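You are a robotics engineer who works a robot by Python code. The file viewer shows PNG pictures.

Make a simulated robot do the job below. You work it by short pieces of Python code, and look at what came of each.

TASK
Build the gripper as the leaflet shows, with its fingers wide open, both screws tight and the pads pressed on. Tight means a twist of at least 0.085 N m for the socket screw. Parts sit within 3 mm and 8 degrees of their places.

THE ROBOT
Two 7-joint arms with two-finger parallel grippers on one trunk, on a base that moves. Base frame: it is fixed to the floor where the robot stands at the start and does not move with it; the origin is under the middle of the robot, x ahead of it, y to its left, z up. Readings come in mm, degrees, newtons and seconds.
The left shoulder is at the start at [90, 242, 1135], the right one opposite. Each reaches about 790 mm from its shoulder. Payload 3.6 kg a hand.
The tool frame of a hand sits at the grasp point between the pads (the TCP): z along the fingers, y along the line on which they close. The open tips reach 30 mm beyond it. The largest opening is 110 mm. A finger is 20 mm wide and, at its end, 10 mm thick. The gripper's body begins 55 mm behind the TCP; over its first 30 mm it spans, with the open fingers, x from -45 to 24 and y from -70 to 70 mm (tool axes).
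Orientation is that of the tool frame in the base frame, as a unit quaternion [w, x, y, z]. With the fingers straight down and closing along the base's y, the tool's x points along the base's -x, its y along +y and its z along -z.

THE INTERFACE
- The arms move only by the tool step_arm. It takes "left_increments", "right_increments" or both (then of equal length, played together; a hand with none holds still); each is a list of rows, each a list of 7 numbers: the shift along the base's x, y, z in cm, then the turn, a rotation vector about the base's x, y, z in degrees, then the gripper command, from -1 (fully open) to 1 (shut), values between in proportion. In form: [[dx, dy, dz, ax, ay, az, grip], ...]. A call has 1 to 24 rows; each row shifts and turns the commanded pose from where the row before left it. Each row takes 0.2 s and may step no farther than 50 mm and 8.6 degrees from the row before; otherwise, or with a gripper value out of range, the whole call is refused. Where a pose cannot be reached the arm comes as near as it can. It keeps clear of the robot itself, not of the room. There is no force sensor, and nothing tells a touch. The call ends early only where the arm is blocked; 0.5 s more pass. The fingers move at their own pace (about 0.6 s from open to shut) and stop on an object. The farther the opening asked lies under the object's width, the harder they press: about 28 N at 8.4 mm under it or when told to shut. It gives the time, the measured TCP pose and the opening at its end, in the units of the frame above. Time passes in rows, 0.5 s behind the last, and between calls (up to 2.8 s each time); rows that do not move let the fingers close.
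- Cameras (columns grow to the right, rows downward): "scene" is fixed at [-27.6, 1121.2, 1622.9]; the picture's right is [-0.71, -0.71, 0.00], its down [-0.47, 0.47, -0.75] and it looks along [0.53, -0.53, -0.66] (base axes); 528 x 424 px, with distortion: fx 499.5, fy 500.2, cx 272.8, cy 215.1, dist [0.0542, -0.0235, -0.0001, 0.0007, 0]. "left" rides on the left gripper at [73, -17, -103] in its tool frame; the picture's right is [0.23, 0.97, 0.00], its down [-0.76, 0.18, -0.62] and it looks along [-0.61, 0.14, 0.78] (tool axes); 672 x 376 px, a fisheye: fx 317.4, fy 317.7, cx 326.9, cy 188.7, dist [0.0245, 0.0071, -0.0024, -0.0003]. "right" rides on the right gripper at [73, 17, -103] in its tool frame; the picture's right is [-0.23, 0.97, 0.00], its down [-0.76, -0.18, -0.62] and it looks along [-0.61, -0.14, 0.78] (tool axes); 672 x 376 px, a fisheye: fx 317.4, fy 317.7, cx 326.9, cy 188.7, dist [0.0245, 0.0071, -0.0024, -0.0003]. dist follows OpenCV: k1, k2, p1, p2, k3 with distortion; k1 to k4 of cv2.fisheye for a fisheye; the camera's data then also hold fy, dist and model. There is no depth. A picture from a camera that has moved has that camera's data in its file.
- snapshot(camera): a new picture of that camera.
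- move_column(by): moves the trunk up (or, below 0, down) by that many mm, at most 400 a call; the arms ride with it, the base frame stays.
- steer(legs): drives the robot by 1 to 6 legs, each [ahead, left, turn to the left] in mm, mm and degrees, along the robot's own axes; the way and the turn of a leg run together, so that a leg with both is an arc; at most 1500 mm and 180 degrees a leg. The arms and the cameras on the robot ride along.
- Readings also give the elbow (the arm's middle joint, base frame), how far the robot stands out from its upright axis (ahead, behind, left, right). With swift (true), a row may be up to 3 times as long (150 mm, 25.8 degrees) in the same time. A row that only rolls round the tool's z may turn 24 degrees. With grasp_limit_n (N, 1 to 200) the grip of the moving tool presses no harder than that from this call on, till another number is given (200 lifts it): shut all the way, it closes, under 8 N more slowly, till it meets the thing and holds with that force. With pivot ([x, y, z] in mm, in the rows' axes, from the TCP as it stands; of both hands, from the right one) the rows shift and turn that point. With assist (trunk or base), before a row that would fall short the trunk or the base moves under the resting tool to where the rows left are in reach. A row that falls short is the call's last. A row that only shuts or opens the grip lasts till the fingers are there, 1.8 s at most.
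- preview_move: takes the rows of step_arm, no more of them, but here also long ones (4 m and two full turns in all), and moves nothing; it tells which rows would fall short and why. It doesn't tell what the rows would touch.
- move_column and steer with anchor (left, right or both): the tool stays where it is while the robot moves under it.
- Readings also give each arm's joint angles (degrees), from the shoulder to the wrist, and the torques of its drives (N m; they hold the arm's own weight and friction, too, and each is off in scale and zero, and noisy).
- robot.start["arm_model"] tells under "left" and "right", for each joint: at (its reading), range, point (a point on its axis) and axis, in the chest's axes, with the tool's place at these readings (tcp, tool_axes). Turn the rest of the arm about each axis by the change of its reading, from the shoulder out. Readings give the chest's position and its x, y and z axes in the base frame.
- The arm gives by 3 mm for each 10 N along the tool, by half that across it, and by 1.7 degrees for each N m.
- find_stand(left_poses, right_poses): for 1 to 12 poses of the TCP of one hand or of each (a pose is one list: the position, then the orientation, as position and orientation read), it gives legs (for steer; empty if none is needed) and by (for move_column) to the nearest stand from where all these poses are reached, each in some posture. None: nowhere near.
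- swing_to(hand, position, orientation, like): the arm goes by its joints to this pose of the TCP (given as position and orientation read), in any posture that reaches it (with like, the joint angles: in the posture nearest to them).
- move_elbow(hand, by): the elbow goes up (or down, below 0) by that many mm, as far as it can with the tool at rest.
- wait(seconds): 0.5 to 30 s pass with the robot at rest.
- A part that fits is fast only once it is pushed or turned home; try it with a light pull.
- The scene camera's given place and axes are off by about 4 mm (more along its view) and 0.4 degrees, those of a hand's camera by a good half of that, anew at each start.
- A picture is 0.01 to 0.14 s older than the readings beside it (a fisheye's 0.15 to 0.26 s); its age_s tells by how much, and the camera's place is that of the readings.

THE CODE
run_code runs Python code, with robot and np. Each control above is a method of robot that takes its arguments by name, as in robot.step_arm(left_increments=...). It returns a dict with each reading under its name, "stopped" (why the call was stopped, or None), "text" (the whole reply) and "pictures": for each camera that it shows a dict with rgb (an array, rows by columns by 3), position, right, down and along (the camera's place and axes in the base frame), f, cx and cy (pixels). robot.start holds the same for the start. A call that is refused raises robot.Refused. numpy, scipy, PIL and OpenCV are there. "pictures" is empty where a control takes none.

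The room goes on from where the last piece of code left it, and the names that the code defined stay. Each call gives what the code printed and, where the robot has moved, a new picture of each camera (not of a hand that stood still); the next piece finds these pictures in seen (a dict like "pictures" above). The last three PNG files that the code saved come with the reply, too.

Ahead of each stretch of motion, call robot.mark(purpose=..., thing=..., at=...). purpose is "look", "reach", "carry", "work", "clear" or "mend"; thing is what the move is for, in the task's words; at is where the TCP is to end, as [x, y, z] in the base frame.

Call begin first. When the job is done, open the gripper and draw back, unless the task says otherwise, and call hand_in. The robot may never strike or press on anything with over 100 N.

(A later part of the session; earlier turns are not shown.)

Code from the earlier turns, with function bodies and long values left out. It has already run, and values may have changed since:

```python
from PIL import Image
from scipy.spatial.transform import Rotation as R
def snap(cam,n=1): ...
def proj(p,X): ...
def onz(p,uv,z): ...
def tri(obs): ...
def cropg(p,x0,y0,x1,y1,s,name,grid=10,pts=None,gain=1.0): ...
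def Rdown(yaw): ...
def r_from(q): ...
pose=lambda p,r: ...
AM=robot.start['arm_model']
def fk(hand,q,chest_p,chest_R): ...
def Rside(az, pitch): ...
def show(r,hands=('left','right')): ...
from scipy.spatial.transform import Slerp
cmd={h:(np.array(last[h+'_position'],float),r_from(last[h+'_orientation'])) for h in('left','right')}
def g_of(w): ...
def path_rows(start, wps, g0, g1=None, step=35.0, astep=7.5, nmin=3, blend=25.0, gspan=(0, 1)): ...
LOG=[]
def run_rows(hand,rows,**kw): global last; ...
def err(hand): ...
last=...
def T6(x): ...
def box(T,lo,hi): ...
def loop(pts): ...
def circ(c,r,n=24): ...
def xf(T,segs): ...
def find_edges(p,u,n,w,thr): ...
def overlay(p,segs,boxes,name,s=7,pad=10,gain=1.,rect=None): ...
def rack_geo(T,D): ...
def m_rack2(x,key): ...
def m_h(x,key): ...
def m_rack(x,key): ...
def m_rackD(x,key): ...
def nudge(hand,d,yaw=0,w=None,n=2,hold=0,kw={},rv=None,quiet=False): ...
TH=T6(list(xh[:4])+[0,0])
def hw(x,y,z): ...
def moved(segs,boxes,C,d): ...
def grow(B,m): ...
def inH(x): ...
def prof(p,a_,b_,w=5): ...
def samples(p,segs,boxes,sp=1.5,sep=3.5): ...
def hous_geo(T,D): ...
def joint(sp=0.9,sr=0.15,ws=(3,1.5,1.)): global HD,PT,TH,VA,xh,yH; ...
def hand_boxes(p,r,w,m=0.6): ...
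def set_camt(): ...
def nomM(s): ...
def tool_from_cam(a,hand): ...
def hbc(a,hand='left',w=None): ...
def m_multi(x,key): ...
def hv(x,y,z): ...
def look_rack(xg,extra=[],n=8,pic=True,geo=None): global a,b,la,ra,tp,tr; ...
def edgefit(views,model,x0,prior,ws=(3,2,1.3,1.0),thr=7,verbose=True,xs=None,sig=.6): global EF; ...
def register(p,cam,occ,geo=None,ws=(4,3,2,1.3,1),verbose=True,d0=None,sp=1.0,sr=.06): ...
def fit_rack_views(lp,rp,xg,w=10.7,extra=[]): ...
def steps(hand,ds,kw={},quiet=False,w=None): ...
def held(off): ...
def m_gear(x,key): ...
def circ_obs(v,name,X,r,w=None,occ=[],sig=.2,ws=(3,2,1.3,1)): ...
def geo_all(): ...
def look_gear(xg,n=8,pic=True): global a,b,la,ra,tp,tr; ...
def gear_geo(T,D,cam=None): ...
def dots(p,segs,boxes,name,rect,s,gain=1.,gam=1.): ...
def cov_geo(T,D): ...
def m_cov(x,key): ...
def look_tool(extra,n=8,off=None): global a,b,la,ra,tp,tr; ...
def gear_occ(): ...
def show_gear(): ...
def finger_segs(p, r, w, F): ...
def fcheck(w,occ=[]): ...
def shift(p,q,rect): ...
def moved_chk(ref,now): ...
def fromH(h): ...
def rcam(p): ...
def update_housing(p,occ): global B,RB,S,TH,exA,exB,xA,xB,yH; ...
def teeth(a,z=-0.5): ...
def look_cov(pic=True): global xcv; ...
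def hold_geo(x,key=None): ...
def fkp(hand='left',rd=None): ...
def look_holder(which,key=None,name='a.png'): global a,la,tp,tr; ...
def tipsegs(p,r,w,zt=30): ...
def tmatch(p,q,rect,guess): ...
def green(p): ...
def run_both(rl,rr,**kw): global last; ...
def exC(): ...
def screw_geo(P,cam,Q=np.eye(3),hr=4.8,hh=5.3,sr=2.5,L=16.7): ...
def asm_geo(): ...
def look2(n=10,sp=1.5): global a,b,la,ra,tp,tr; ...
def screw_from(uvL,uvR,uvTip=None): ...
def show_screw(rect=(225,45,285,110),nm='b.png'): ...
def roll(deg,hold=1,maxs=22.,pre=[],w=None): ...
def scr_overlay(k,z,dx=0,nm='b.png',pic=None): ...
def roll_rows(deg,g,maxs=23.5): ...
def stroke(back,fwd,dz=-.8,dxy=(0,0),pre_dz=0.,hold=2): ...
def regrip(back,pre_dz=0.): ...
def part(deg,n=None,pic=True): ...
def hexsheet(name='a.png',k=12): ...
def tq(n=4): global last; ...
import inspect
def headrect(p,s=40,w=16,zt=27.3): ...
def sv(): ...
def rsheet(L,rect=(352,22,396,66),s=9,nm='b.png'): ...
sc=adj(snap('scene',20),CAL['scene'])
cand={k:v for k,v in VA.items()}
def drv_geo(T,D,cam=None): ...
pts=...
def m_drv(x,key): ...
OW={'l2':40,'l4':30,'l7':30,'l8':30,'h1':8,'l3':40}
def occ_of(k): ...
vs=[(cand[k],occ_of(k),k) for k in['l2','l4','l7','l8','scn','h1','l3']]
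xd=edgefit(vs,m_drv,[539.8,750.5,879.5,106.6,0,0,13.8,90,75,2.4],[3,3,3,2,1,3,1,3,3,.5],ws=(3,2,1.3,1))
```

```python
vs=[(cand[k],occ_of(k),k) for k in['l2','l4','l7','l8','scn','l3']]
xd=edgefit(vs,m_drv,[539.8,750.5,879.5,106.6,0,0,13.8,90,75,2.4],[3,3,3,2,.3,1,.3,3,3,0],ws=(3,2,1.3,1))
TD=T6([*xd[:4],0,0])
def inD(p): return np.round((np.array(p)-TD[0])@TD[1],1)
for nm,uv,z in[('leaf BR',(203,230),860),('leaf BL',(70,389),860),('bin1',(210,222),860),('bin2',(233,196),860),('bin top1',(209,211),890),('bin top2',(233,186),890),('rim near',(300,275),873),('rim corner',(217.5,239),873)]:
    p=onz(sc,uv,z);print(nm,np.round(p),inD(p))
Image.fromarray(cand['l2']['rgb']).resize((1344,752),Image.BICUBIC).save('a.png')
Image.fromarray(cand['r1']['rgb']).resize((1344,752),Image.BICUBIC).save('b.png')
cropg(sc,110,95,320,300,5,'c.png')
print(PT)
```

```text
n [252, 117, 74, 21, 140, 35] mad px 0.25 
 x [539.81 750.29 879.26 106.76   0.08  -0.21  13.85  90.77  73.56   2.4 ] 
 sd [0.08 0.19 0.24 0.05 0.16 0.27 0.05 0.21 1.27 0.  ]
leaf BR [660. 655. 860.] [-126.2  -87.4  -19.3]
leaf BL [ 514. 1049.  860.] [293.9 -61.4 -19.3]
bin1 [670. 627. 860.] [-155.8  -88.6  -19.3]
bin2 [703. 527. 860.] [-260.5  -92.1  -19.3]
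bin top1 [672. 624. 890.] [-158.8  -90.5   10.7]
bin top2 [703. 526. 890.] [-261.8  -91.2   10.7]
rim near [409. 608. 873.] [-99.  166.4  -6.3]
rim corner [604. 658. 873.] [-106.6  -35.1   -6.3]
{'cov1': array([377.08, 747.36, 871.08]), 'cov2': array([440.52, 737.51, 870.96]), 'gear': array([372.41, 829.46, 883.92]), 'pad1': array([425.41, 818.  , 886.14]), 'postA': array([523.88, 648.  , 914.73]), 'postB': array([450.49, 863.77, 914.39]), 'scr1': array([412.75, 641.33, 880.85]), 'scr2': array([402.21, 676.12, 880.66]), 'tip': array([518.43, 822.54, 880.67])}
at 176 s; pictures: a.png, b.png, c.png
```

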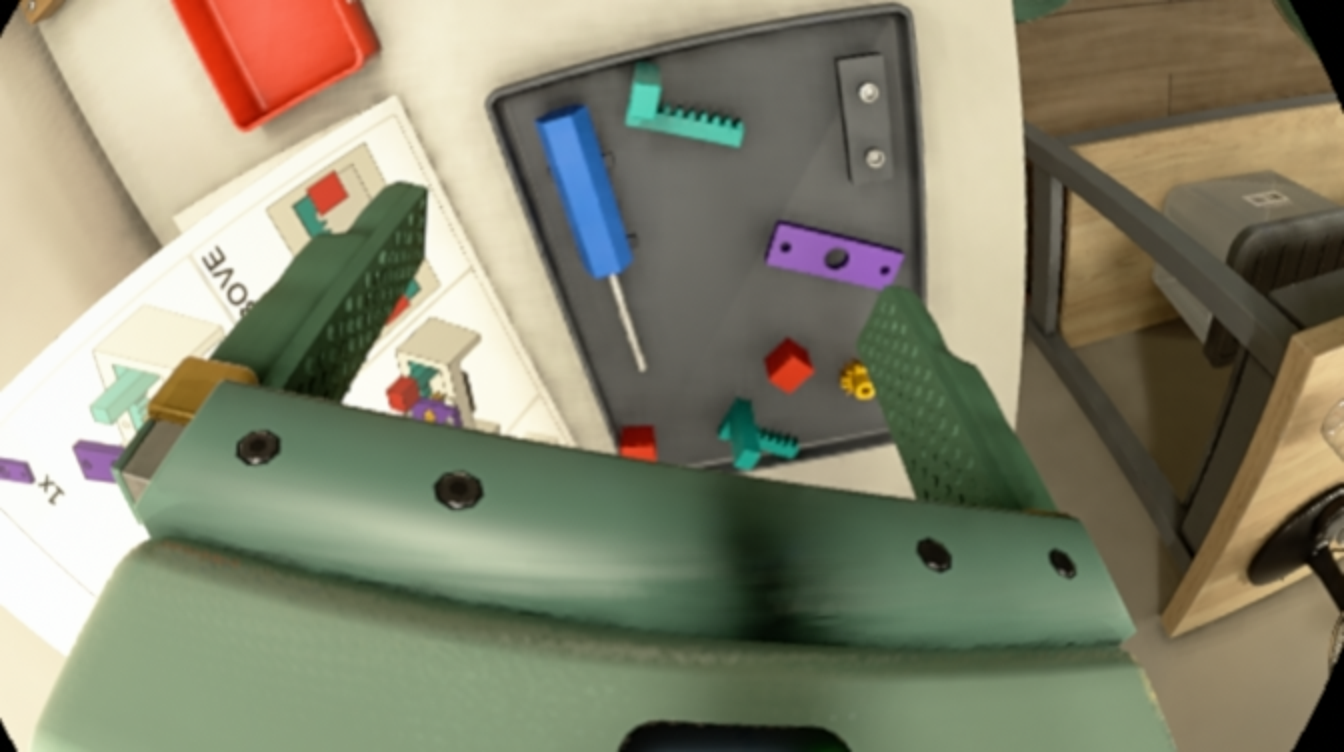

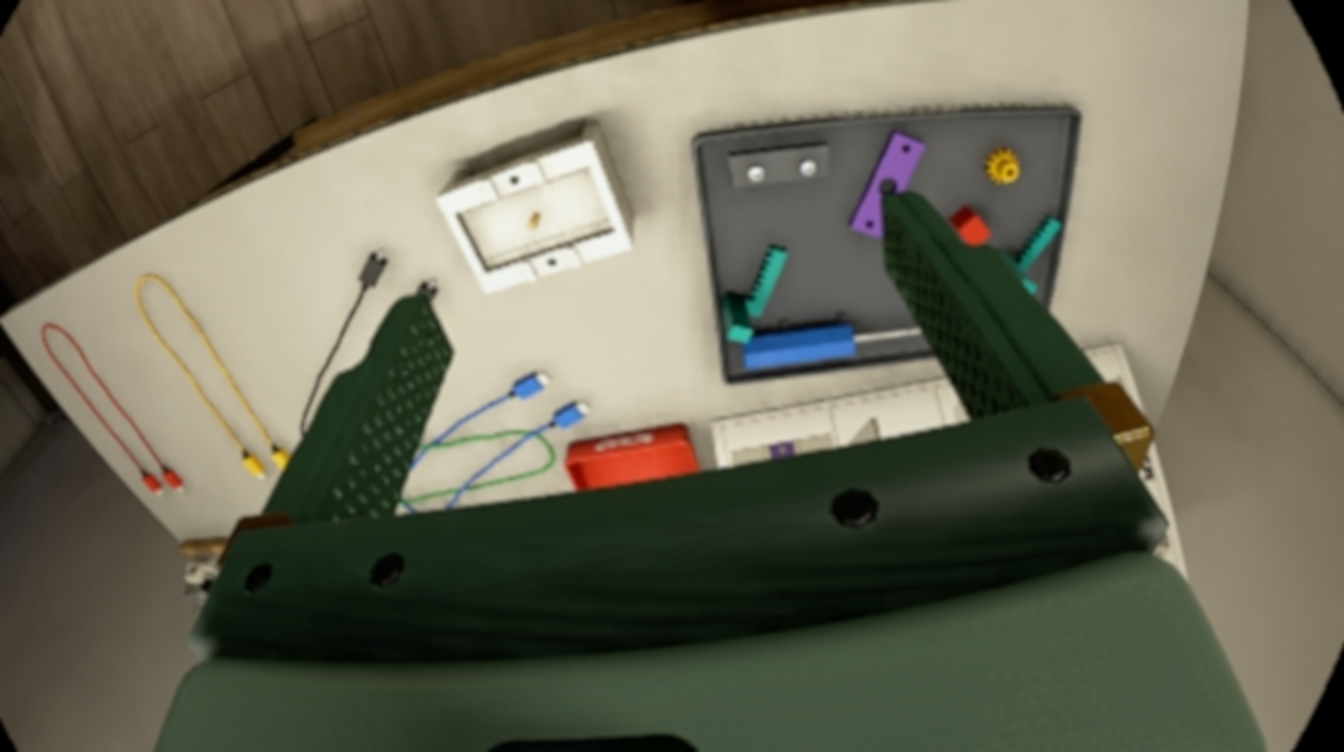

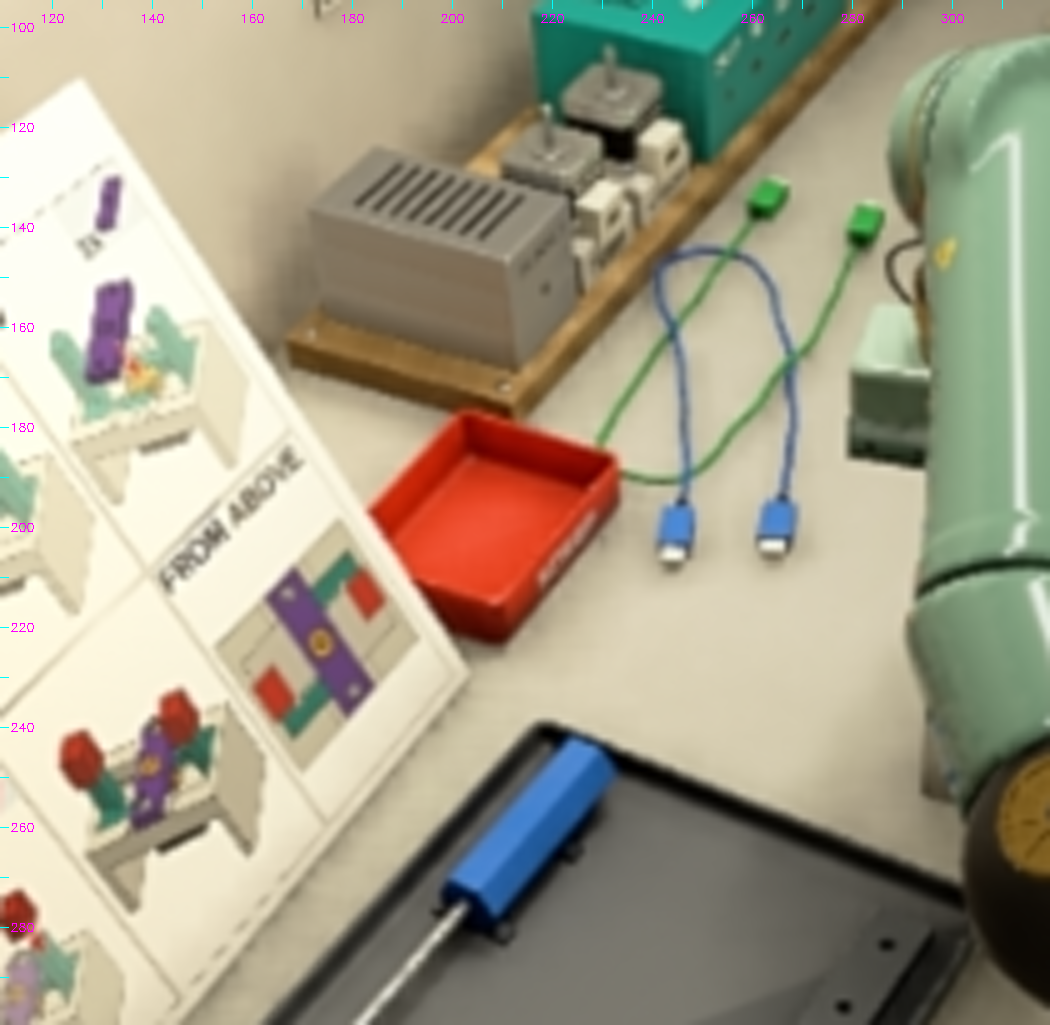

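```python
for uv in[(249,62),(262,100),(275,135),(288,168)]: print('rim',inD(onz(cand['l2'],uv,873)))
GAM=32.;ZG=20.;GX=-20.5
azD=xd[3]
Rp=Rside(azD,GAM);Pg=TD[0]+TD[1][:,0]*GX;Pp=Pg-Rp.apply([0,0,ZG])
dT=np.array([np.sin(np.radians(GAM)),0,np.cos(np.radians(GAM))])
TIP=np.array([0,0,ZG])+dT*(75-GX)
def usepose(x,y,z,az):
    r=Rside(az,90+GAM);return hw(x,y,z)-r.apply(TIP),r
def longrows(wps,start=None):
    p,r=start or cmd['left'];rows=[]
    for q,s in wps:
        rows.append([*map(float,(q-p)/10),*map(float,np.degrees((s*r.inv()).as_rotvec())),0.5]);p,r=q,s
    return rows
print(Pp,TIP)
w1=[(hw(32,0,90),Rdown(-200)),(hw(60,100,110),Rdown(-130)),(Pp+[-10,-10,100],Rside(azD,65)),(Pp+[0,0,35],Rp),(Pp,Rp)]
pv=robot.preview_move(left_increments=longrows(w1));print(pv['text'])
w2=w1+[(Pp+[0,0,50],Rp),(Pp+[-20,-20,130],Rside(azD,80)),usepose(40,100,40,azD+20),usepose(32,0,25,170),usepose(32,0,10,200),usepose(32,0,10,100)]
pv=robot.preview_move(left_increments=longrows(w2));print(pv['text']);print({k:v for k,v in pv.items() if k not in('pictures','text')})
print(robot.start['arm_model']['left'])
```

```text
rim [-92.  -33.7  -6.3]
rim [-47.2 -34.8  -6.3]
rim [ -1.9 -35.   -6.3]
rim [ 46.1 -34.7  -6.3]
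[550.62 714.42 889.85] [ 50.61   0.   100.99]
left hand would fall short: row 4, 5 (row 4: the arm is stretched; short by 40.0 mm and 20.0 degrees; the last pose is in reach with the trunk moved by -200.0 mm; with assist the robot looks for a place from which the rows are in reach)
left hand would fall short: row 4, 5, 6, 7 (row 4: the arm is stretched; short by 40.0 mm and 20.0 degrees; another posture of the arm reaches the last pose; with assist the robot looks for a place from which the rows are in reach)
{'stopped': None, 'left hand would fall short': 'row 4, 5, 6, 7 (row 4: the arm is stretched; short by 40.0 mm and 20.0 degrees; another posture of the arm reaches the last pose; with assist the robot looks for a place from which the rows are in reach)'}
{'at': [39.44, 136.27, -20.58, 118.04, 163.86, -101.75, 37.38], 'range': [[-66.0, 170.0], [-23.0, 147.0], [-147.0, 147.0], [2.0, 144.0], [-164.0, 164.0], [-164.0, 164.0], [-172.0, 172.0]], 'point': [[19.4, 173.4, 0.2], [19.4, 241.5, 0.2], [-23.5, 306.2, 52.5], [-98.3, 464.5, 186.2], [-6.8, 476.5, 215.1], [187.1, 456.7, 234.2], [197.8, 456.8, 180.2]], 'axis': [[0.0, -1.0, -0.0002], [0.772, -0.0001, 0.6356], [0.4593, -0.6911, -0.558], [0.1399, 0.6766, -0.7229], [-0.9901, 0.1008, -0.0973], [-0.6133, -0.688, 0.388], [-0.1948, -0.0002, 0.9809]], 'slides': [False, False, False, False, False, False, False], 'tcp': [224.1, 456.8, 47.8], 'tool_axes': [[-0.9809, 0.0003, -0.1948], [0.0003, 1.0, 0.0002], [0.1948, 0.0002, -0.9809]]}
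at 176 s; pictures: scene
```

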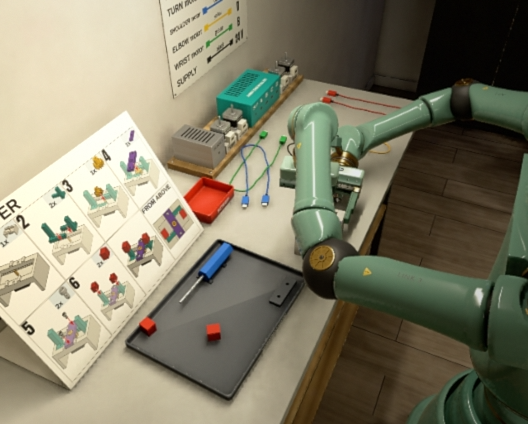

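```python
from scipy.optimize import least_squares
cp=np.array(last['chest position']);cR=np.array(last['chest axes']).T
rngL=np.array(AM['left']['range'])
def ik(p,r,q0,cp=cp,cR=cR,hand='left',reg=.02,mar=4):
    M=r.as_matrix();rg=np.array(AM[hand]['range'])
    def f(q):
        a_,b_,_=fk(hand,q,cp,cR)
        return np.r_[a_-p,np.degrees(R.from_matrix(b_@M.T).as_rotvec())*3,(q-q0)*reg]
    s=least_squares(f,np.clip(q0,rg[:,0]+mar+.1,rg[:,1]-mar-.1),bounds=(rg[:,0]+mar,rg[:,1]-mar),max_nfev=60)
    return s.x,np.linalg.norm(s.fun[:3]),np.linalg.norm(s.fun[3:6])/3
np.set_printoptions(precision=1,suppress=True,linewidth=200)
q=np.array(last['left_joint angles'],float)
print(q,fk('left',q,cp,cR)[2])
q=ik(hw(60,100,110),Rdown(-170),q)[0];q=ik(hw(60,150,90),Rdown(-110),q)[0]
for gm in[90,80,70,60,55,50,45,40,36,32]:
    r=Rside(azD,gm);q,e1,e2=ik(Pg-r.apply([0,0,ZG]),r,q);print(gm,q,round(e1,1),round(e2,1),[np.round(x) for x in fk('left',q,cp,cR)[2][3:]])
rs_=np.random.RandomState(0);sol=[]
for i in range(25):
    q_,e1,e2=ik(Pp,Rp,rs_.uniform(rngL[:,0],rngL[:,1]),reg=1e-3)
    if e1<1 and e2<.5: print(q_,[np.round(x) for x in fk('left',q_,cp,cR)[2][3:]])
```

```text
[  83.9   -3.4  -63.5   71.9  118.3 -140.7 -137.8] [array([   0.7,  565.8, 1139.6]), array([ -22.8,  629.7, 1139.7]), array([  63. ,  655.4, 1112.4]), array([ 274.3,  691.6, 1061.4]), array([ 356. ,  643.3, 1079.6]), array([ 483.1,  509. , 1144.2]), array([ 483.2,  509.2, 1089.1])]
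90 [  97.1   10.5  -93.6   43.1  122.1 -101.7  -29.3] 0.0 0.0 [array([ 260.,  764., 1117.]), array([ 355.,  773., 1109.]), array([ 546.,  731., 1089.]), array([ 546.,  731., 1034.])]
80 [  98.1    4.8  -97.9   38.9  119.8 -106.4  -25. ] 0.0 0.0 [array([ 272.,  735., 1120.]), array([ 368.,  742., 1111.]), array([ 556.,  696., 1086.]), array([ 554.,  705., 1032.])]
70 [  97.8   -2.3 -101.9   31.4  117.5 -111.4  -22.7] 0.0 0.0 [array([ 282.,  698., 1117.]), array([ 378.,  706., 1107.]), array([ 566.,  662., 1077.]), array([ 561.,  680., 1025.])]
60 [  94.6  -14.6 -106.    11.6  113.  -113.9  -28.4] 0.5 0.2 [array([ 288.,  631., 1099.]), array([ 382.,  650., 1091.]), array([ 575.,  630., 1061.]), array([ 567.,  656., 1014.])]
55 [  93.7  -16.3 -107.4   11.1  110.1 -115.2  -26.6] 3.2 1.2 [array([ 287.,  622., 1094.]), array([ 382.,  639., 1086.]), array([ 574.,  615., 1052.]), array([ 566.,  646., 1007.])]
50 [  92.7  -17.5 -107.9   11.1  106.7 -116.8  -24.6] 6.0 2.2 [array([ 286.,  615., 1089.]), array([ 381.,  630., 1079.]), array([ 572.,  602., 1043.]), array([ 563.,  636., 1000.])]
45 [  91.5  -18.7 -108.3   11.1  103.1 -118.5  -22.8] 9.0 3.3 [array([ 285.,  609., 1084.]), array([ 380.,  621., 1072.]), array([ 569.,  589., 1032.]), array([561., 626., 992.])]
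40 [  89.   -19.   -95.4   12.    87.1 -122.3  -20.4] 12.2 4.5 [array([ 283.,  605., 1078.]), array([ 378.,  616., 1059.]), array([ 566.,  578., 1021.]), array([558., 618., 984.])]
36 [  87.3  -19.   -90.4   13.3   79.7 -125.2  -18.4] 14.9 5.5 [array([ 282.,  604., 1072.]), array([ 376.,  613., 1050.]), array([ 563.,  570., 1011.]), array([555., 612., 977.])]
32 [  86.1  -19.   -89.9   14.6   76.7 -127.5  -16.6] 17.6 6.5 [array([ 281.,  604., 1067.]), array([ 374.,  610., 1043.]), array([ 560.,  563., 1001.]), array([552., 607., 970.])]
at 176 s; pictures: none, as the robot has not moved
```

```python
def Rpick(gm): return Rside(azD+180,180-gm)
q0=np.array(last['left_joint angles'],float)
q=ik(hw(60,100,110),Rdown(-245),q0)[0]
for gm in[90,80,70,65,62,60,55]:
    r=Rpick(gm);q,e1,e2=ik(Pg-r.apply([0,0,ZG]),r,q);print(gm,q,round(e1,1),round(e2,1),[np.round(x) for x in fk('left',q,cp,cR)[2][3:]])
r=Rpick(65)
for i in range(16):
    q_,e1,e2=ik(Pg-r.apply([0,0,ZG]),r,rs_.uniform(rngL[:,0],rngL[:,1]),reg=1e-3)
    if e1<1 and e2<.5: print(q_,[np.round(x) for x in fk('left',q_,cp,cR)[2][3:]])
for gm in (70,62):
    r=Rpick(gm);P_=Pg-r.apply([0,0,ZG])
    w1=[(hw(32,0,90),Rdown(-242)),(P_+[-15,-50,80],Rpick(80)),(P_+[0,0,35],r),(P_,r)]
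    print(gm,robot.preview_move(left_increments=longrows(w1))['text'])
```

```text
90 [  72.1    3.1  -31.4   61.    99.5 -160.  -168. ] 43.0 8.8 [array([ 245.,  730., 1011.]), array([ 340.,  732., 1026.]), array([ 517.,  708., 1107.]), array([ 515.,  710., 1052.])]
80 [  74.4    1.9  -38.7   58.1   96.4 -160.  -168. ] 39.6 6.9 [array([ 252.,  722., 1021.]), array([ 348.,  718., 1031.]), array([ 527.,  677., 1099.]), array([ 522.,  688., 1046.])]
70 [  76.5    0.1  -45.9   54.5   93.4 -160.  -168. ] 37.1 5.2 [array([ 259.,  712., 1029.]), array([ 355.,  703., 1034.]), array([ 535.,  647., 1088.]), array([ 529.,  667., 1037.])]
65 [  77.4   -1.   -49.5   52.5   92.  -160.  -168. ] 36.3 4.6 [array([ 262.,  705., 1033.]), array([ 358.,  694., 1034.]), array([ 538.,  633., 1080.]), array([ 532.,  656., 1031.])]
62 [  77.9   -1.6  -51.7   51.2   91.1 -160.  -168. ] 36.0 4.3 [array([ 264.,  701., 1035.]), array([ 360.,  689., 1034.]), array([ 540.,  624., 1075.]), array([ 533.,  650., 1027.])]
60 [  78.3   -2.1  -53.1   50.3   90.6 -160.  -168. ] 35.8 4.1 [array([ 265.,  699., 1036.]), array([ 361.,  686., 1034.]), array([ 541.,  619., 1071.]), array([ 534.,  646., 1024.])]
55 [  79.5   -3.   -58.3   48.1   90.  -158.9 -168. ] 35.4 4.1 [array([ 268.,  693., 1041.]), array([ 363.,  679., 1035.]), array([ 543.,  605., 1061.]), array([ 535.,  636., 1017.])]
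[  85.7   -9.4  -50.    25.2  156.3  128.3 -114.4] [array([ 282.,  664., 1078.]), array([ 377.,  672., 1061.]), array([ 571.,  646., 1070.]), array([ 565.,  668., 1020.])]
[  98.8   -7.5 -113.3   25.2 -127.6  110.4  -96. ] [array([ 287.,  672., 1117.]), array([ 383.,  682., 1109.]), array([ 571.,  646., 1070.]), array([ 565.,  668., 1020.])]
[  93.    -6.5  -86.3   25.2 -160.   119.4 -102.5] [array([ 285.,  675., 1099.]), array([ 380.,  685., 1087.]), array([ 571.,  646., 1070.]), array([ 565.,  668., 1020.])]
[  82.   -14.6  -20.5   25.    37.2 -129.4  151.1] [array([ 282.,  647., 1068.]), array([ 377.,  652., 1050.]), array([ 571.,  646., 1070.]), array([ 565.,  668., 1020.])]
[  97.6   -7.  -107.4   25.2 -134.6  112.4  -97.2] [array([ 286.,  674., 1113.]), array([ 382.,  683., 1104.]), array([ 571.,  646., 1070.]), array([ 565.,  668., 1020.])]
[  86.1   -9.1  -52.2   25.    70.2 -127.8  157.6] [array([ 283.,  665., 1079.]), array([ 378.,  673., 1063.]), array([ 571.,  646., 1070.]), array([ 565.,  668., 1020.])]
[  82.   -14.5  -21.    25.    37.7 -129.5  151.3] [array([ 282.,  648., 1068.]), array([ 377.,  652., 1050.]), array([ 571.,  646., 1070.]), array([ 565.,  668., 1020.])]
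[  82.1  -14.1  -23.1   25.2  126.5  129.7 -121.7] [array([ 282.,  649., 1068.]), array([ 377.,  654., 1050.]), array([ 571.,  646., 1070.]), array([ 565.,  668., 1020.])]
[  82.3  -13.7  -25.2   25.2  128.7  129.8 -121.3] [array([ 282.,  650., 1069.]), array([ 377.,  655., 1050.]), array([ 571.,  646., 1070.]), array([ 565.,  668., 1020.])]
70 left hand would fall short: row 3, 4 (row 3: joint 6, 7 at its end (1 is at the shoulder); short by 58.0 mm and 8.0 degrees; another posture of the arm reaches the last pose; with assist the robot looks for a place from which the rows are in reach)
62 left hand would fall short: row 3, 4 (row 3: joint 6, 7 at its end (1 is at the shoulder); short by 57.0 mm and 15.0 degrees; another posture of the arm reaches the last pose; with assist the robot looks for a place from which the rows are in reach)
at 176 s; pictures: scene
```

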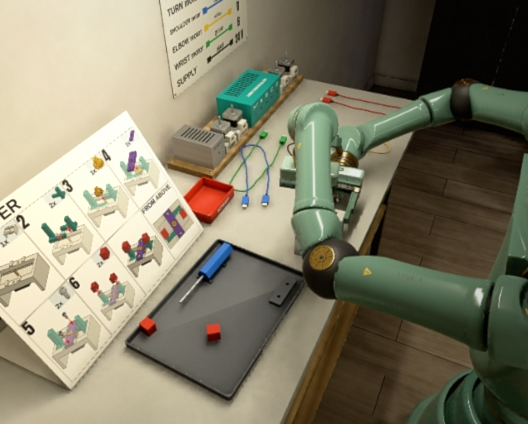

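```python
def track(q,wps,start,n=6,pr=True):
    p,r=start
    for P_,R_ in wps:
        sl=Slerp([0,1],R.concatenate([r,R_]));m=max(2,int(np.degrees((R_*r.inv()).magnitude())/12)+1);worst=0
        for t in np.linspace(0,1,m+1)[1:]:
            q,e1,e2=ik(p+(P_-p)*t,sl(t),q,reg=.03);worst=max(worst,e1+e2*3)
        p,r=P_,R_
        if pr: print(np.round(q),round(worst,1),[np.round((x-TH[0])@TH[1]) for x in fk('left',q,cp,cR)[2][3:]])
    return q
gm=65.;GXc=-24.
Pg=TD[0]+TD[1][:,0]*GXc
TIPc=np.array([0,0,ZG])+np.array([-np.sin(np.radians(gm)),0,np.cos(np.radians(gm))])*(75-GXc)
def usec(x,y,z,az):
    r=Rside(az,90-gm);return hw(x,y,z)-r.apply(TIPc),r
r=Rpick(gm);P_=Pg-r.apply([0,0,ZG])
for qs in ([86.1,-9.1,-52.2,25.,70.2,-127.8,157.6],[93,-6.5,-86.3,25.2,-160,119.4,-102.5]):
    print('start',qs)
    track(np.array(qs),[(P_+[0,0,60],r),(P_+[-40,-20,130],Rside(azD+180,70))]+[usec(32,0,25,290)]+[usec(32,0,10,az) for az in(290,305,320,335,350,365,380)],(P_,r))
    track(np.array(qs),[(P_+[0,0,60],r),(P_+[-40,-20,130],Rside(azD+180,70))]+[usec(32,0,25,290)]+[usec(32,0,10,az) for az in(290,275,260,245,230)],(P_,r))
```

```text
start [86.1, -9.1, -52.2, 25.0, 70.2, -127.8, 157.6]
[  90.   -9.  -47.   29.   77. -142.  165.] 0.0 [array([-78., 230., 189.]), array([ 11., 193., 184.]), array([169.,  82., 218.]), array([173., 105., 168.])]
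[  98.  -19.   54.   35.   32. -160.  153.] 54.9 [array([-79., 220., 227.]), array([ 15., 203., 238.]), array([203., 219., 292.]), array([193., 201., 241.])]
[ 71.  24. -50.  96. 118. -72. 165.] 81.2 [array([-101.,  408.,   97.]), array([-35., 343., 126.]), array([ 50., 189., 213.]), array([ 45., 140., 190.])]
[ 69.  24. -50.  96. 118. -71. 163.] 0.0 [array([-105.,  408.,   89.]), array([-38., 343., 115.]), array([ 50., 189., 198.]), array([ 45., 140., 175.])]
[ 110.   35. -107.  108.  112.  -14.  168.] 0.2 [array([-90., 455., 262.]), array([-41., 374., 243.]), array([  1., 188., 198.]), array([  9., 139., 174.])]
[ 139.   16. -142.  117.  138.   28.  151.] 0.1 [array([-115.,  370.,  399.]), array([-74., 304., 341.]), array([-47., 173., 198.]), array([-26., 128., 175.])]
[ 144.    6. -143.  123.  160.   46.  138.] 2.2 [array([-130.,  322.,  425.]), array([-98., 260., 357.]), array([-88., 148., 196.]), array([-57., 110., 173.])]
[ 142.    1. -143.  126.  160.   68.  135.] 36.5 [array([-125.,  292.,  415.]), array([-104.,  234.,  340.]), array([-117.,  138.,  170.]), array([-78., 103., 153.])]
[ 93.  14. -89. 121. 160. 114.  50.] 54.9 [array([-64., 344., 184.]), array([-72., 247., 186.]), array([-146.,   67.,  198.]), array([-100.,   49.,  174.])]
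[101.   4. -95. 114. 156. 134.  54.] 0.0 [array([-62., 291., 223.]), array([-75., 195., 214.]), array([-157.,   18.,  198.]), array([-108.,   13.,  175.])]
[  90.   -9.  -47.   29.   77. -142.  165.] 0.0 [array([-78., 230., 189.]), array([ 11., 193., 184.]), array([169.,  82., 218.]), array([173., 105., 168.])]
[  98.  -19.   54.   35.   32. -160.  153.] 54.9 [array([-79., 220., 227.]), array([ 15., 203., 238.]), array([203., 219., 292.]), array([193., 201., 241.])]
[ 71.  24. -50.  96. 118. -72. 165.] 81.2 [array([-101.,  408.,   97.]), array([-35., 343., 126.]), array([ 50., 189., 213.]), array([ 45., 140., 190.])]
[ 69.  24. -50.  96. 118. -71. 163.] 0.0 [array([-105.,  408.,   89.]), array([-38., 343., 115.]), array([ 50., 189., 198.]), array([ 45., 140., 175.])]
[ 73.  18. -50.  80. 136. -88. 150.] 0.0 [array([-90., 376., 103.]), array([-14., 320., 123.]), array([ 99., 178., 198.]), array([ 81., 132., 175.])]
[  79.   10.  -52.   62.  153. -109.  144.] 0.0 [array([-76., 333., 131.]), array([  8., 285., 141.]), array([142., 155., 198.]), array([113., 114., 175.])]
[  82.   -8.  -27.   35.  160. -157.  162.] 0.9 [array([-81., 244., 155.]), array([ 10., 209., 151.]), array([178., 121., 198.]), array([140.,  89., 174.])]
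[  96.  -16.  -33.    6.  160. -160.  140.] 39.0 [array([-87., 200., 226.]), array([  3., 176., 202.]), array([182.,  95., 203.]), array([142.,  68., 177.])]
start [93, -6.5, -86.3, 25.2, -160, 119.4, -102.5]
[ 100.   -5.  -89.   29. -159.  128. -107.] 0.0 [array([-72., 243., 221.]), array([ 18., 207., 219.]), array([169.,  82., 218.]), array([173., 105., 168.])]
[  90.   21.  -55.   67. -141.  127.  -96.] 0.0 [array([-69., 389., 190.]), array([ 15., 348., 216.]), array([146., 225., 294.]), array([143., 206., 243.])]
[  57.    5.  -24.   96. -135.  104.  -69.] 0.0 [array([-131.,  323.,   30.]), array([-57., 280.,  76.]), array([ 50., 190., 213.]), array([ 45., 140., 190.])]
[  55.    6.  -24.   96. -135.  103.  -70.] 0.0 [array([-137.,  324.,   23.]), array([-62., 281.,  66.]), array([ 50., 190., 198.]), array([ 45., 140., 175.])]
[  48.    4.  -23.  108. -149.   98.  -54.] 0.0 [array([-162.,  318.,   -3.]), array([-94., 274.,  50.]), array([  0., 188., 198.]), array([  9., 139., 175.])]
[  48.   10.  -32.  117. -160.   88.  -29.] 0.0 [array([-164.,  345.,   -4.]), array([-109.,  287.,   51.]), array([-47., 173., 198.]), array([-26., 128., 175.])]
[  95.   32.  -87.  121. -160.   58.   45.] 15.5 [array([-83., 440., 199.]), array([-61., 345., 200.]), array([-77., 150., 208.]), array([-48., 111., 183.])]
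[ 140.    6. -128.  121. -160.   58.  105.] 29.7 [array([-121.,  316.,  413.]), array([-102.,  238.,  359.]), array([-116.,   95.,  225.]), array([-77.,  70., 196.])]
[ 153.  -15. -138.  121. -160.   65.  135.] 17.2 [array([-184.,  209.,  447.]), array([-158.,  151.,  374.]), array([-146.,   67.,  198.]), array([-100.,   49.,  175.])]
[ 150.  -19. -132.  114. -143.   77.  124.] 0.0 [array([-182.,  187.,  432.]), array([-161.,  120.,  365.]), array([-157.,   18.,  198.]), array([-108.,   13.,  175.])]
[ 100.   -5.  -89.   29. -159.  128. -107.] 0.0 [array([-72., 243., 221.]), array([ 18., 207., 219.]), array([169.,  82., 218.]), array([173., 105., 168.])]
[  90.   21.  -55.   67. -141.  127.  -96.] 0.0 [array([-69., 389., 190.]), array([ 15., 348., 216.]), array([146., 225., 294.]), array([143., 206., 243.])]
[  57.    5.  -24.   96. -135.  104.  -69.] 0.0 [array([-131.,  323.,   30.]), array([-57., 280.,  76.]), array([ 50., 190., 213.]), array([ 45., 140., 190.])]
[  55.    6.  -24.   96. -135.  103.  -70.] 0.0 [array([-137.,  324.,   23.]), array([-62., 281.,  66.]), array([ 50., 190., 198.]), array([ 45., 140., 175.])]
[  63.    6.  -28.   81. -125.  111.  -88.] 0.0 [array([-111.,  321.,   57.]), array([-30., 277.,  88.]), array([ 99., 178., 198.]), array([ 81., 132., 175.])]
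[  73.    4.  -36.   62. -119.  122. -110.] 0.0 [array([-86., 306., 105.]), array([ -1., 263., 120.]), array([142., 155., 198.]), array([113., 114., 175.])]
[  87.   -2.  -52.   35. -117.  139. -142.] 0.1 [array([-72., 264., 172.]), array([ 19., 230., 168.]), array([179., 121., 198.]), array([140.,  89., 175.])]
[  99.   -8.  -91.   19.  -91.  149. -168.] 30.5 [array([-77., 228., 216.]), array([ 17., 202., 212.]), array([181.,  97., 204.]), array([139.,  72., 179.])]
at 176 s; pictures: none, as the robot has not moved
```

```python
Pg=TD[0]+TD[1][:,0]*GX;Pp=Pg-Rp.apply([0,0,ZG])
hd=np.radians(20.5);fw=np.array([np.cos(hd),np.sin(hd),0]);lf=np.array([-np.sin(hd),np.cos(hd),0])
cp0=cp.copy()
def ik(p,r,q0,hand='left',reg=.02,mar=4):
    M=r.as_matrix();rg=np.array(AM[hand]['range'])
    def f(q):
        a_,b_,_=fk(hand,q,cp,cR)
        return np.r_[a_-p,np.degrees(R.from_matrix(b_@M.T).as_rotvec())*3,(q-q0)*reg]
    s=least_squares(f,np.clip(q0,rg[:,0]+mar+.1,rg[:,1]-mar-.1),bounds=(rg[:,0]+mar,rg[:,1]-mar),max_nfev=60)
    return s.x,np.linalg.norm(s.fun[:3]),np.linalg.norm(s.fun[3:6])/3
for sh in(70,):
    cp=cp0+fw*sh;print('shift',sh)
    st=(hw(60,150,110),Rdown(-74))
    q=ik(*st,np.array([97.,10,-93,60,122,-101,-29]))[0]
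    track(q,[(Pp+[0,0,35],Rp),(Pp,Rp),(Pp+[0,0,50],Rp),(Pp+[-20,-20,130],Rside(azD,80)),usepose(40,100,40,azD+20),usepose(32,0,25,170)]+[usepose(32,0,10,az) for az in(215,185,155,125,95)]+[usepose(-32,0,25,150)]+[usepose(-32,0,10,az) for az in(215,185,155,125,95)],st)
    print('pad2',ik(np.array([520,893,900.]),Rdown(20),q))
    print('right',ik(*cmd['right'],np.array(last['right_joint angles']),hand='right'),last['right_joint angles'])
cp=cp0
print(robot.find_stand(left_poses=[[*map(float,Pp),*map(float,np.roll(Rp.as_quat(),1))]],right_poses=[[*map(float,cmd['right'][0]),*map(float,np.roll(cmd['right'][1].as_quat(),1))]])['text'])
print([(l['t'],l['stands out']) for l in LOG[:6]],robot.start['stands out'])
for uv in[(335,330),(300,385),(380,200)]:
    p=onz(sc,uv,860);print(p,(p-np.array([-22.2,375.8,0]))@fw,(p-np.array([-22.2,375.8,0]))@lf)
```

```text
shift 70
[ 105.  -14. -134.   47.  141. -137.   12.] 0.0 [array([-15., 199., 231.]), array([ 56., 139., 204.]), array([156.,  -3., 114.]), array([163.,  44.,  85.])]
[ 100.  -15. -134.   42.  136. -134.    9.] 0.0 [array([-19., 193., 201.]), array([ 53., 136., 172.]), array([156.,  -3.,  79.]), array([163.,  44.,  50.])]
[ 108.  -13. -134.   49.  143. -138.   12.] 0.0 [array([-15., 201., 244.]), array([ 56., 140., 218.]), array([156.,  -3., 129.]), array([163.,  44., 100.])]
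[ 119.   17. -105.   78.  140. -113.    2.] 0.0 [array([ -5., 359., 315.]), array([ 61., 289., 315.]), array([149., 115., 295.]), array([150., 124., 241.])]
[115.  43. -90. 120. 122. -72.  24.] 0.0 [array([-48., 490., 290.]), array([ -7., 403., 302.]), array([ 18., 209., 314.]), array([ 24., 181., 267.])]
[ 128.   14. -102.  117.  101.  -76.  100.] 0.0 [array([-23., 344., 366.]), array([-17., 249., 351.]), array([-59.,  65., 299.]), array([-35.,  48., 252.])]
[ 141.   -6. -113.  105.  120.  -85.  145.] 0.0 [array([-69., 238., 418.]), array([-57., 148., 385.]), array([-78., -18., 284.]), array([-49., -14., 237.])]
[ 133.    7. -107.  116.  103.  -79.  120.] 0.0 [array([-35., 307., 387.]), array([-30., 213., 362.]), array([-72.,  39., 284.]), array([-45.,  29., 237.])]
[ 123.   19. -101.  118.   98.  -69.   80.] 0.0 [array([-14., 369., 337.]), array([ -4., 274., 326.]), array([-39.,  86., 284.]), array([-20.,  63., 237.])]
[112.  25. -92. 112. 112. -68.  32.] 0.0 [array([ -6., 399., 284.]), array([ 20., 305., 288.]), array([ 14., 110., 284.]), array([ 18.,  81., 237.])]
[104.  22. -84.  98. 133. -82.  -7.] 0.0 [array([  3., 383., 246.]), array([ 44., 297., 260.]), array([ 71., 104., 284.]), array([ 61.,  77., 237.])]
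[124.  19. -95. 128. 100. -74.  87.] 0.0 [array([-17., 366., 346.]), array([-25., 271., 337.]), array([-95.,  92., 299.]), array([-79.,  68., 252.])]
[ 147.  -10. -109.  113.  124.  -85.  155.] 0.0 [array([-95., 221., 439.]), array([-97., 133., 400.]), array([-142.,  -18.,  284.]), array([-113.,  -14.,  237.])]
[ 138.    3. -105.  124.  105.  -81.  132.] 0.0 [array([-51., 285., 410.]), array([-64., 195., 377.]), array([-136.,   39.,  284.]), array([-109.,   29.,  237.])]
[126.  16. -99. 128.  96. -73.  95.] 0.0 [array([-20., 354., 356.]), array([-30., 259., 339.]), array([-103.,   86.,  284.]), array([-84.,  63., 237.])]
[115.  24. -92. 124. 106. -67.  47.] 0.0 [array([ -8., 396., 298.]), array([ -3., 299., 298.]), array([-50., 110., 284.]), array([-46.,  81., 237.])]
[105.  24. -84. 112. 127. -76.   4.] 0.0 [array([  0., 392., 253.]), array([ 22., 299., 265.]), array([  7., 104., 284.]), array([ -3.,  77., 237.])]
pad2 (array([ 109.7,   34.9, -117.8,   65.6,  131.7,  -86.4,   51.3]), np.float64(0.003174251231044374), np.float64(0.002214005757465285))
right (array([  71.2,   58.7,  -86.7,  107. ,  -39.4,   49.7, -111. ]), np.float64(0.0028645500930407214), np.float64(0.0016113377155084422)) [74.9, 49.8, -85.6, 90.5, -40.3, 59.5, -113.7]
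legs: [[150.0, -75.0, 0.0]]
by: 0.0
[(7.6, [503.0, 298.0, 536.0, 609.0]), (14.2, [667.0, 298.0, 342.0, 608.0]), (15.8, [658.0, 298.0, 377.0, 608.0]), (17.2, [661.0, 298.0, 372.0, 608.0]), (20.2, [547.0, 298.0, 300.0, 608.0]), (21.1, [545.0, 298.0, 299.0, 608.0])] [467.0, 278.0, 536.0, 301.0]
[280.8 651.2 860. ] 380.240372682812 151.8725475910065
[251.6 777.  860. ] 396.9954507843672 279.91912236958154
[444.9 286.9 860. ] 406.4036646433843 -246.8416934612731
at 176 s; pictures: scene
```

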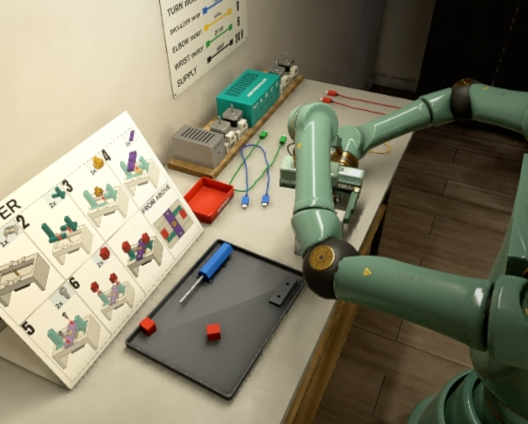

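```python
B0=np.array([-22.2,375.8,0])
P_=[B0+fw*a_+lf*l_+[0,0,z_] for a_ in(280,350) for l_ in(-250,-125,0,125,250) for z_ in(0,)]
P2=[B0+fw*a_+lf*l_+[0,0,z_] for a_ in(280,) for l_ in(-250,0,250) for z_ in(250,)]
print(np.round(proj(sc,np.array(P_+P2))))
q_=dict(sc);q_['f32']=255*(sc['f32']/255)**.6
cropg(q_,270,150,528,424,4,'a.png',pts=proj(sc,np.array(P_+P2)))
for uv in[(280,422),(340,298),(386,204)]:
    p=onz(sc,uv,860);print(p,(p-B0)@fw,(p-B0)@lf)
for k in['l0','l1','r0']:
    print(k,cand[k]['position'],cand[k]['along'])
Image.fromarray(cand['l1']['rgb']).resize((1344,752),Image.BICUBIC).save('b.png')
Image.fromarray(cand['l0']['rgb']).resize((1344,752),Image.BICUBIC).save('c.png')
```

```text
[[380. 403.]
 [370. 436.]
 [359. 473.]
 [346. 515.]
 [332. 562.]
 [361. 395.]
 [350. 427.]
 [337. 463.]
 [323. 503.]
 [308. 549.]
 [392. 362.]
 [369. 435.]
 [340. 529.]]
[231.1 845.3 860. ] 401.7224620544395 351.0401631785778
[321.7 586.9 860. ] 396.01321667393876 77.25680031982793
[426.1 289.  860. ] 389.52704869508545 -238.30974751865423
l0 [ 229.5  440.8 1244.2] [ 0.6  0.1 -0.8]
l1 [  42.5  863.9 1244.9] [ 0.5  0.3 -0.8]
r0 [ 336.    66.5 1295.6] [ 0.6 -0.1 -0.8]
at 176 s; pictures: a.png, b.png, c.png
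```

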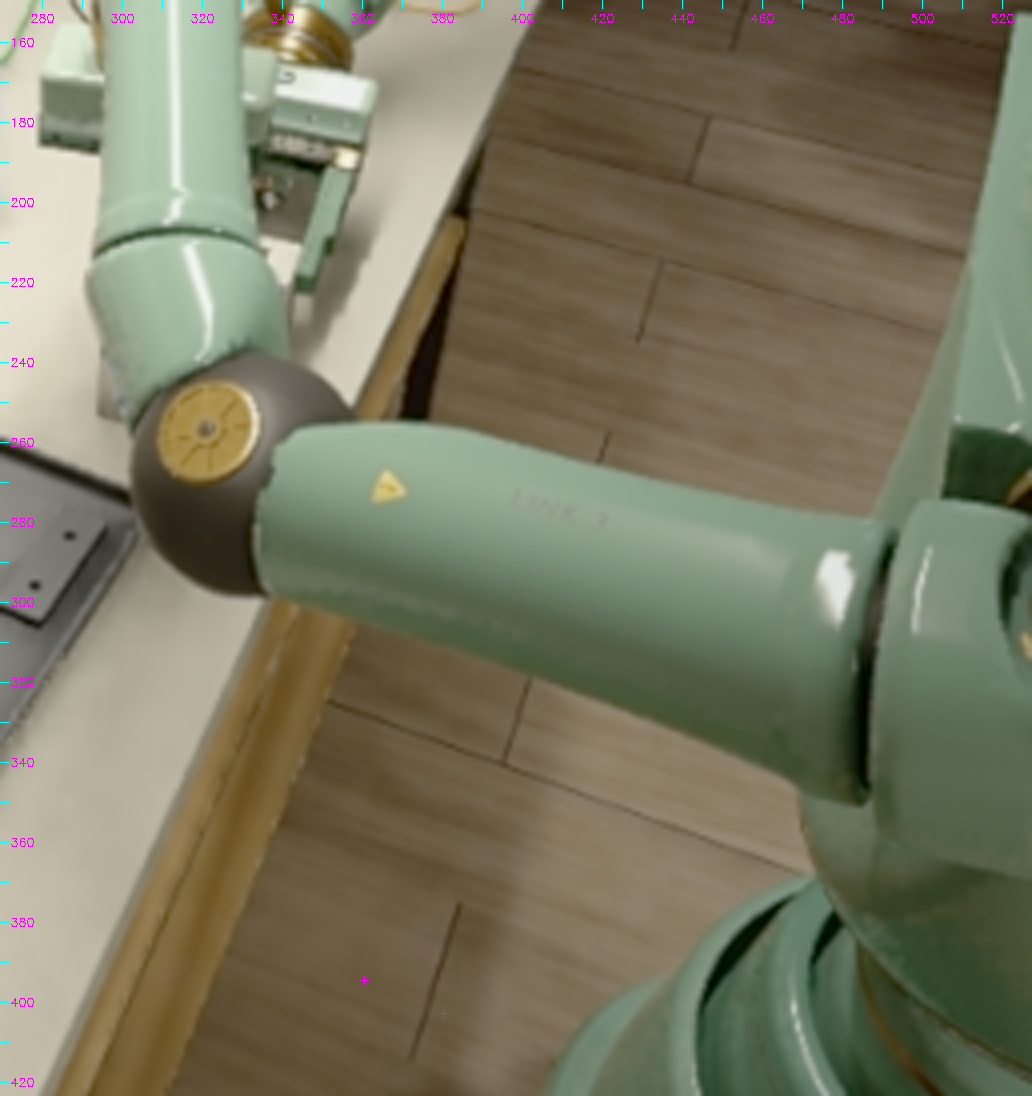

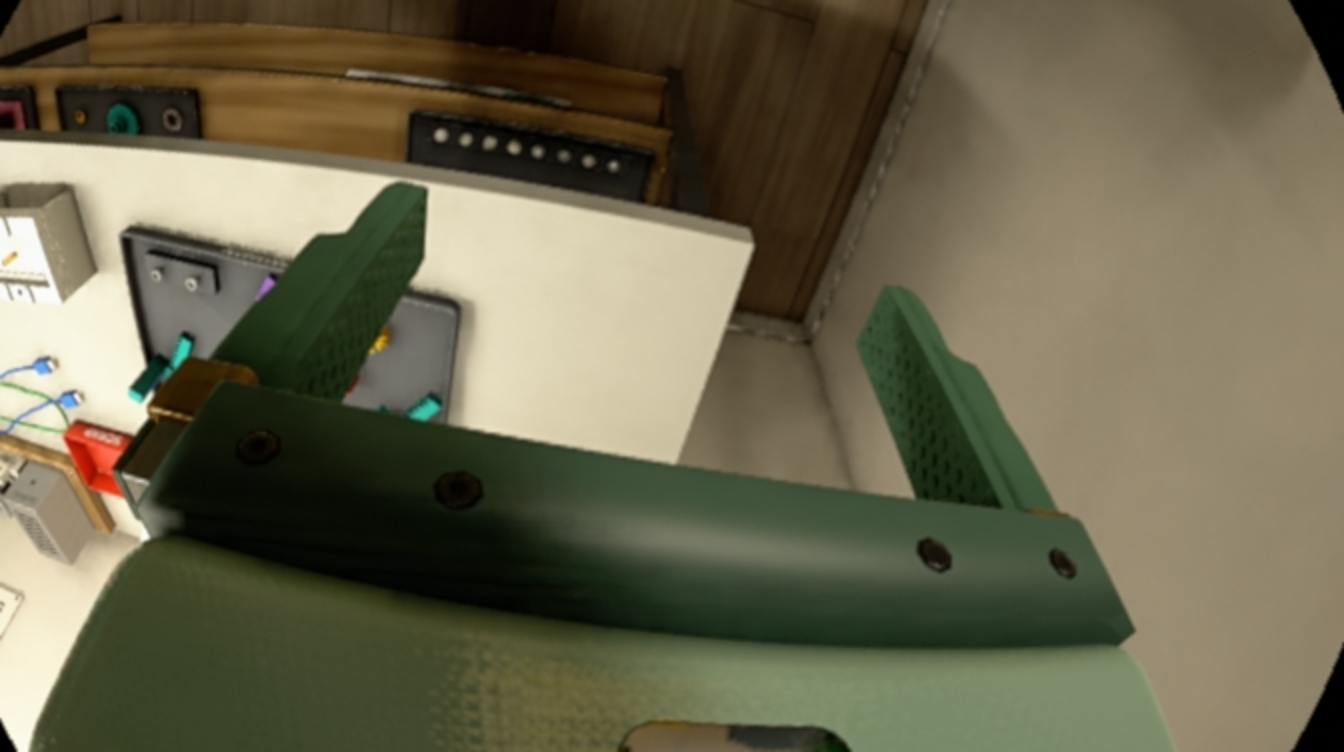

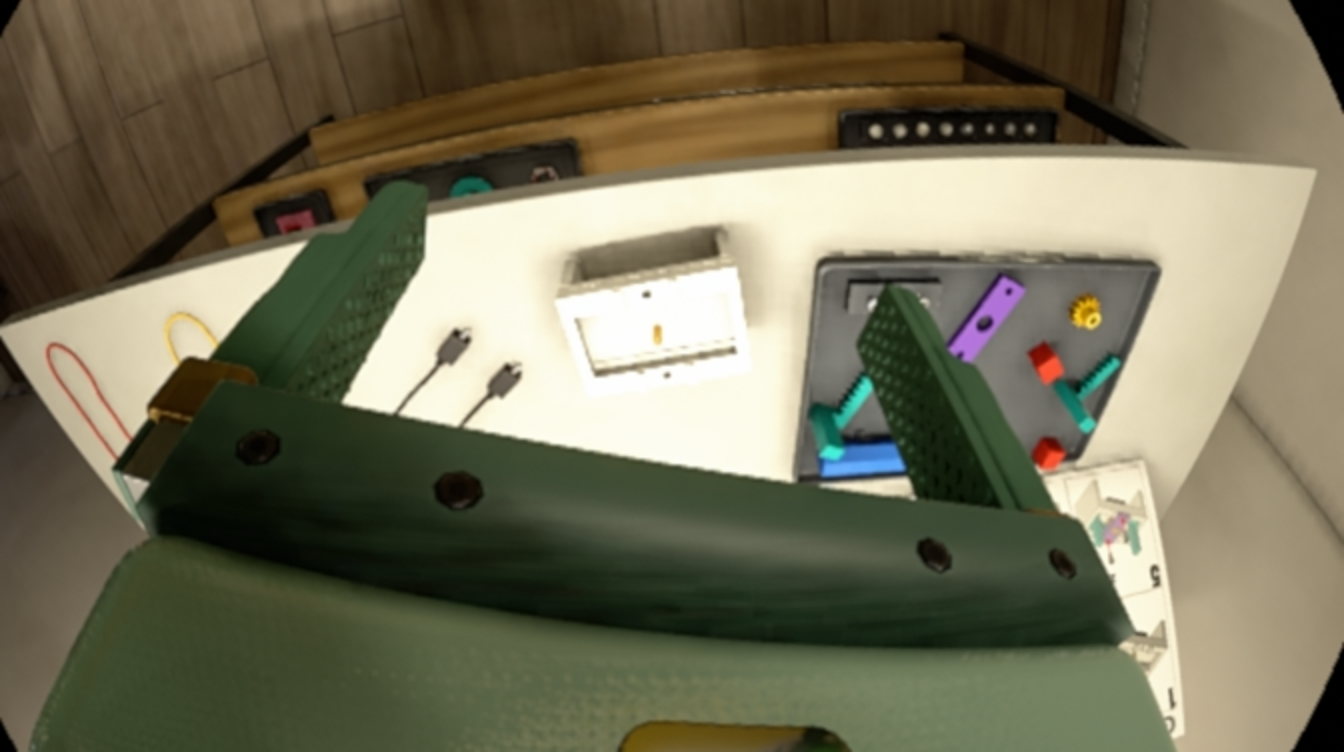

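```python
np.set_printoptions(precision=2,suppress=True,linewidth=200)
pH=hw(30,130,110)
wps=[(hw(32,.5,58),Rdown(-225)),(hw(34,8,95),Rdown(-175)),(pH,Rdown(azD-180))]
rows=[[0,0,0,0,0,0,g_of(20)]]+path_rows(cmd['left'],wps,g_of(20),g_of(35),step=30,astep=20,blend=20,gspan=(.4,.9))
robot.mark(purpose='reach',thing='hex driver',at=[float(v) for v in pH])
run_rows('left',rows,swift=True);show(last)
rB0=snap('right',8);scB0=snap('scene',8)
if not last['stopped']:
    robot.mark(purpose='reach',thing='hex driver',at=[float(v) for v in pH+fw*65])
    last=robot.steer(legs=[[65.,0.,0.]],anchor='right');LOG.append({k:v for k,v in last.items() if k not in('pictures','text')});print(last['text'])
    rB1=snap('right',8);scB1=snap('scene',8)
    print(shift(rB0,rB1,(260,160,425,215)),shift(rB0,rB1,(330,40,400,75)),shift(rB0,rB1,(420,0,560,50)),shift(rB0,rB1,(590,130,660,230)))
```

```text
t 179.0 stopped None
left [426.5, 625.3, 1023.1] yaw -73.17 z [0.0004, -0.0028, -1.0] open 35.3
   q [117.4, 23.7, -98.5, 93.5, 138.4, -105.6, 8.3] tau [14.26, -0.33, 7.34, -1.0, 0.13, -0.07, -0.08]
right [482.6, 436.6, 909.8] yaw -64.28 z [-0.4168, 0.8706, -0.2614] open 79.9
   q [74.9, 49.8, -85.7, 90.4, -40.4, 59.9, -113.8] tau [14.14, 3.12, 6.0, 0.36, 0.57, -0.01, 0.09]
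t: 180.9
left_position: [486.4, 648.3, 1023.4]
left_orientation: [0.0, 0.598, 0.802, -0.001]
left_opening: 35.3
left_joint angles: [117.4, 23.6, -98.5, 93.3, 138.4, -105.8, 8.1]
left_joint torques: [14.31, 0.02, 7.18, -0.73, 0.11, 0.03, -0.03]
left_elbow: [269.5, 840.7, 1221.5]
right_position: [482.2, 437.1, 908.6]
right_orientation: [-0.516, 0.422, 0.672, 0.323]
right_opening: 79.9
right_joint angles: [70.7, 58.3, -85.4, 106.6, -40.4, 50.3, -110.1]
right_joint torques: [10.74, 3.95, 6.29, -0.07, 0.43, 0.06, -0.03]
right_elbow: [448.6, 20.2, 1048.0]
trunk travel left (down, up): [-256.0, 507.0]
robot x, y, heading: [40.0, 394.8, 20.3]
stands out: [565.0, 317.0, 406.0, 559.0]
chest position: [103.0, 418.6, 1143.4]
chest axes: [[0.921, 0.34, -0.1904], [-0.3463, 0.9381, 0.0], [0.1786, 0.0659, 0.9817]]
[-0.09  0.    0.99] [0.07 0.11 0.99] [1.77 0.45 0.99] [2.66 1.03 1.  ]
at 181 s; pictures: scene, left
```

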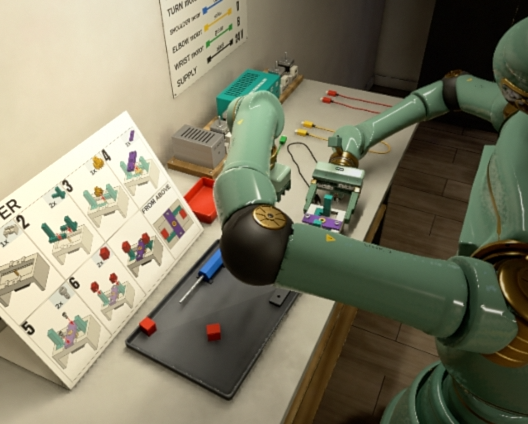

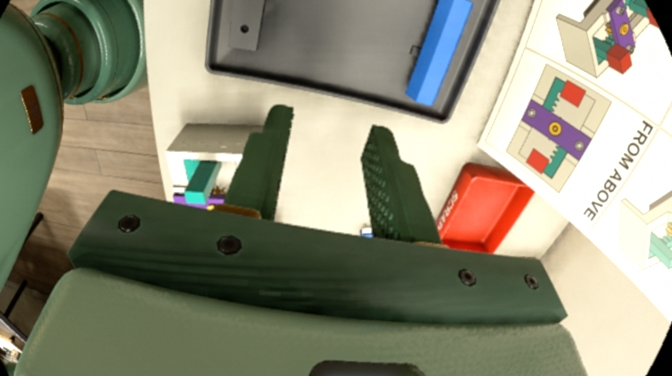

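```python
cmd['left']=(np.array(last['left_position'],float),r_from(last['left_orientation']))
cmd['right']=(np.array(last['right_position'],float),r_from(last['right_orientation']))
cp=np.array(last['chest position']);cR=np.array(last['chest axes']).T
lN=snap('left',12)
cropg(lN,480,45,630,205,7,'b.png')
ph=Pp+[0,0,32]
wps=[(Pp+[-8,-8,75],Rside(azD,45)),(ph,Rp)]
rows=path_rows(cmd['left'],wps,g_of(35),step=28,astep=7.3)
pv=robot.preview_move(left_increments=rows+[[0,0,-3.2,0,0,0,g_of(35)]]);print(pv['text'])
if 'every row' in pv['text']:
    robot.mark(purpose='reach',thing='hex driver',at=[float(v) for v in ph])
    run_rows('left',rows+[[0,0,0,0,0,0,g_of(35)]]*2);show(last);print(err('left'))
```

```text
every row is in reach
t 183.3 stopped None
left [549.8, 713.8, 921.5] yaw -73.67 z [-0.2395, 0.8133, -0.5303] open 35.3
   q [103.3, -12.8, -128.9, 45.2, 137.9, -140.8, 13.0] tau [16.47, 0.72, 3.43, -1.89, -0.53, -0.59, -0.04]
right [482.7, 435.1, 910.7] yaw -64.49 z [-0.4208, 0.8694, -0.259] open 79.9
   q [71.0, 58.6, -85.5, 107.0, -40.6, 50.2, -109.7] tau [12.19, 2.97, 7.66, 1.07, 1.15, 0.41, -0.06]
(array([-0.82, -0.62, -0.35]), array([-0.04,  0.03, -0.37]))
at 183 s; pictures: scene, left, b.png
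```

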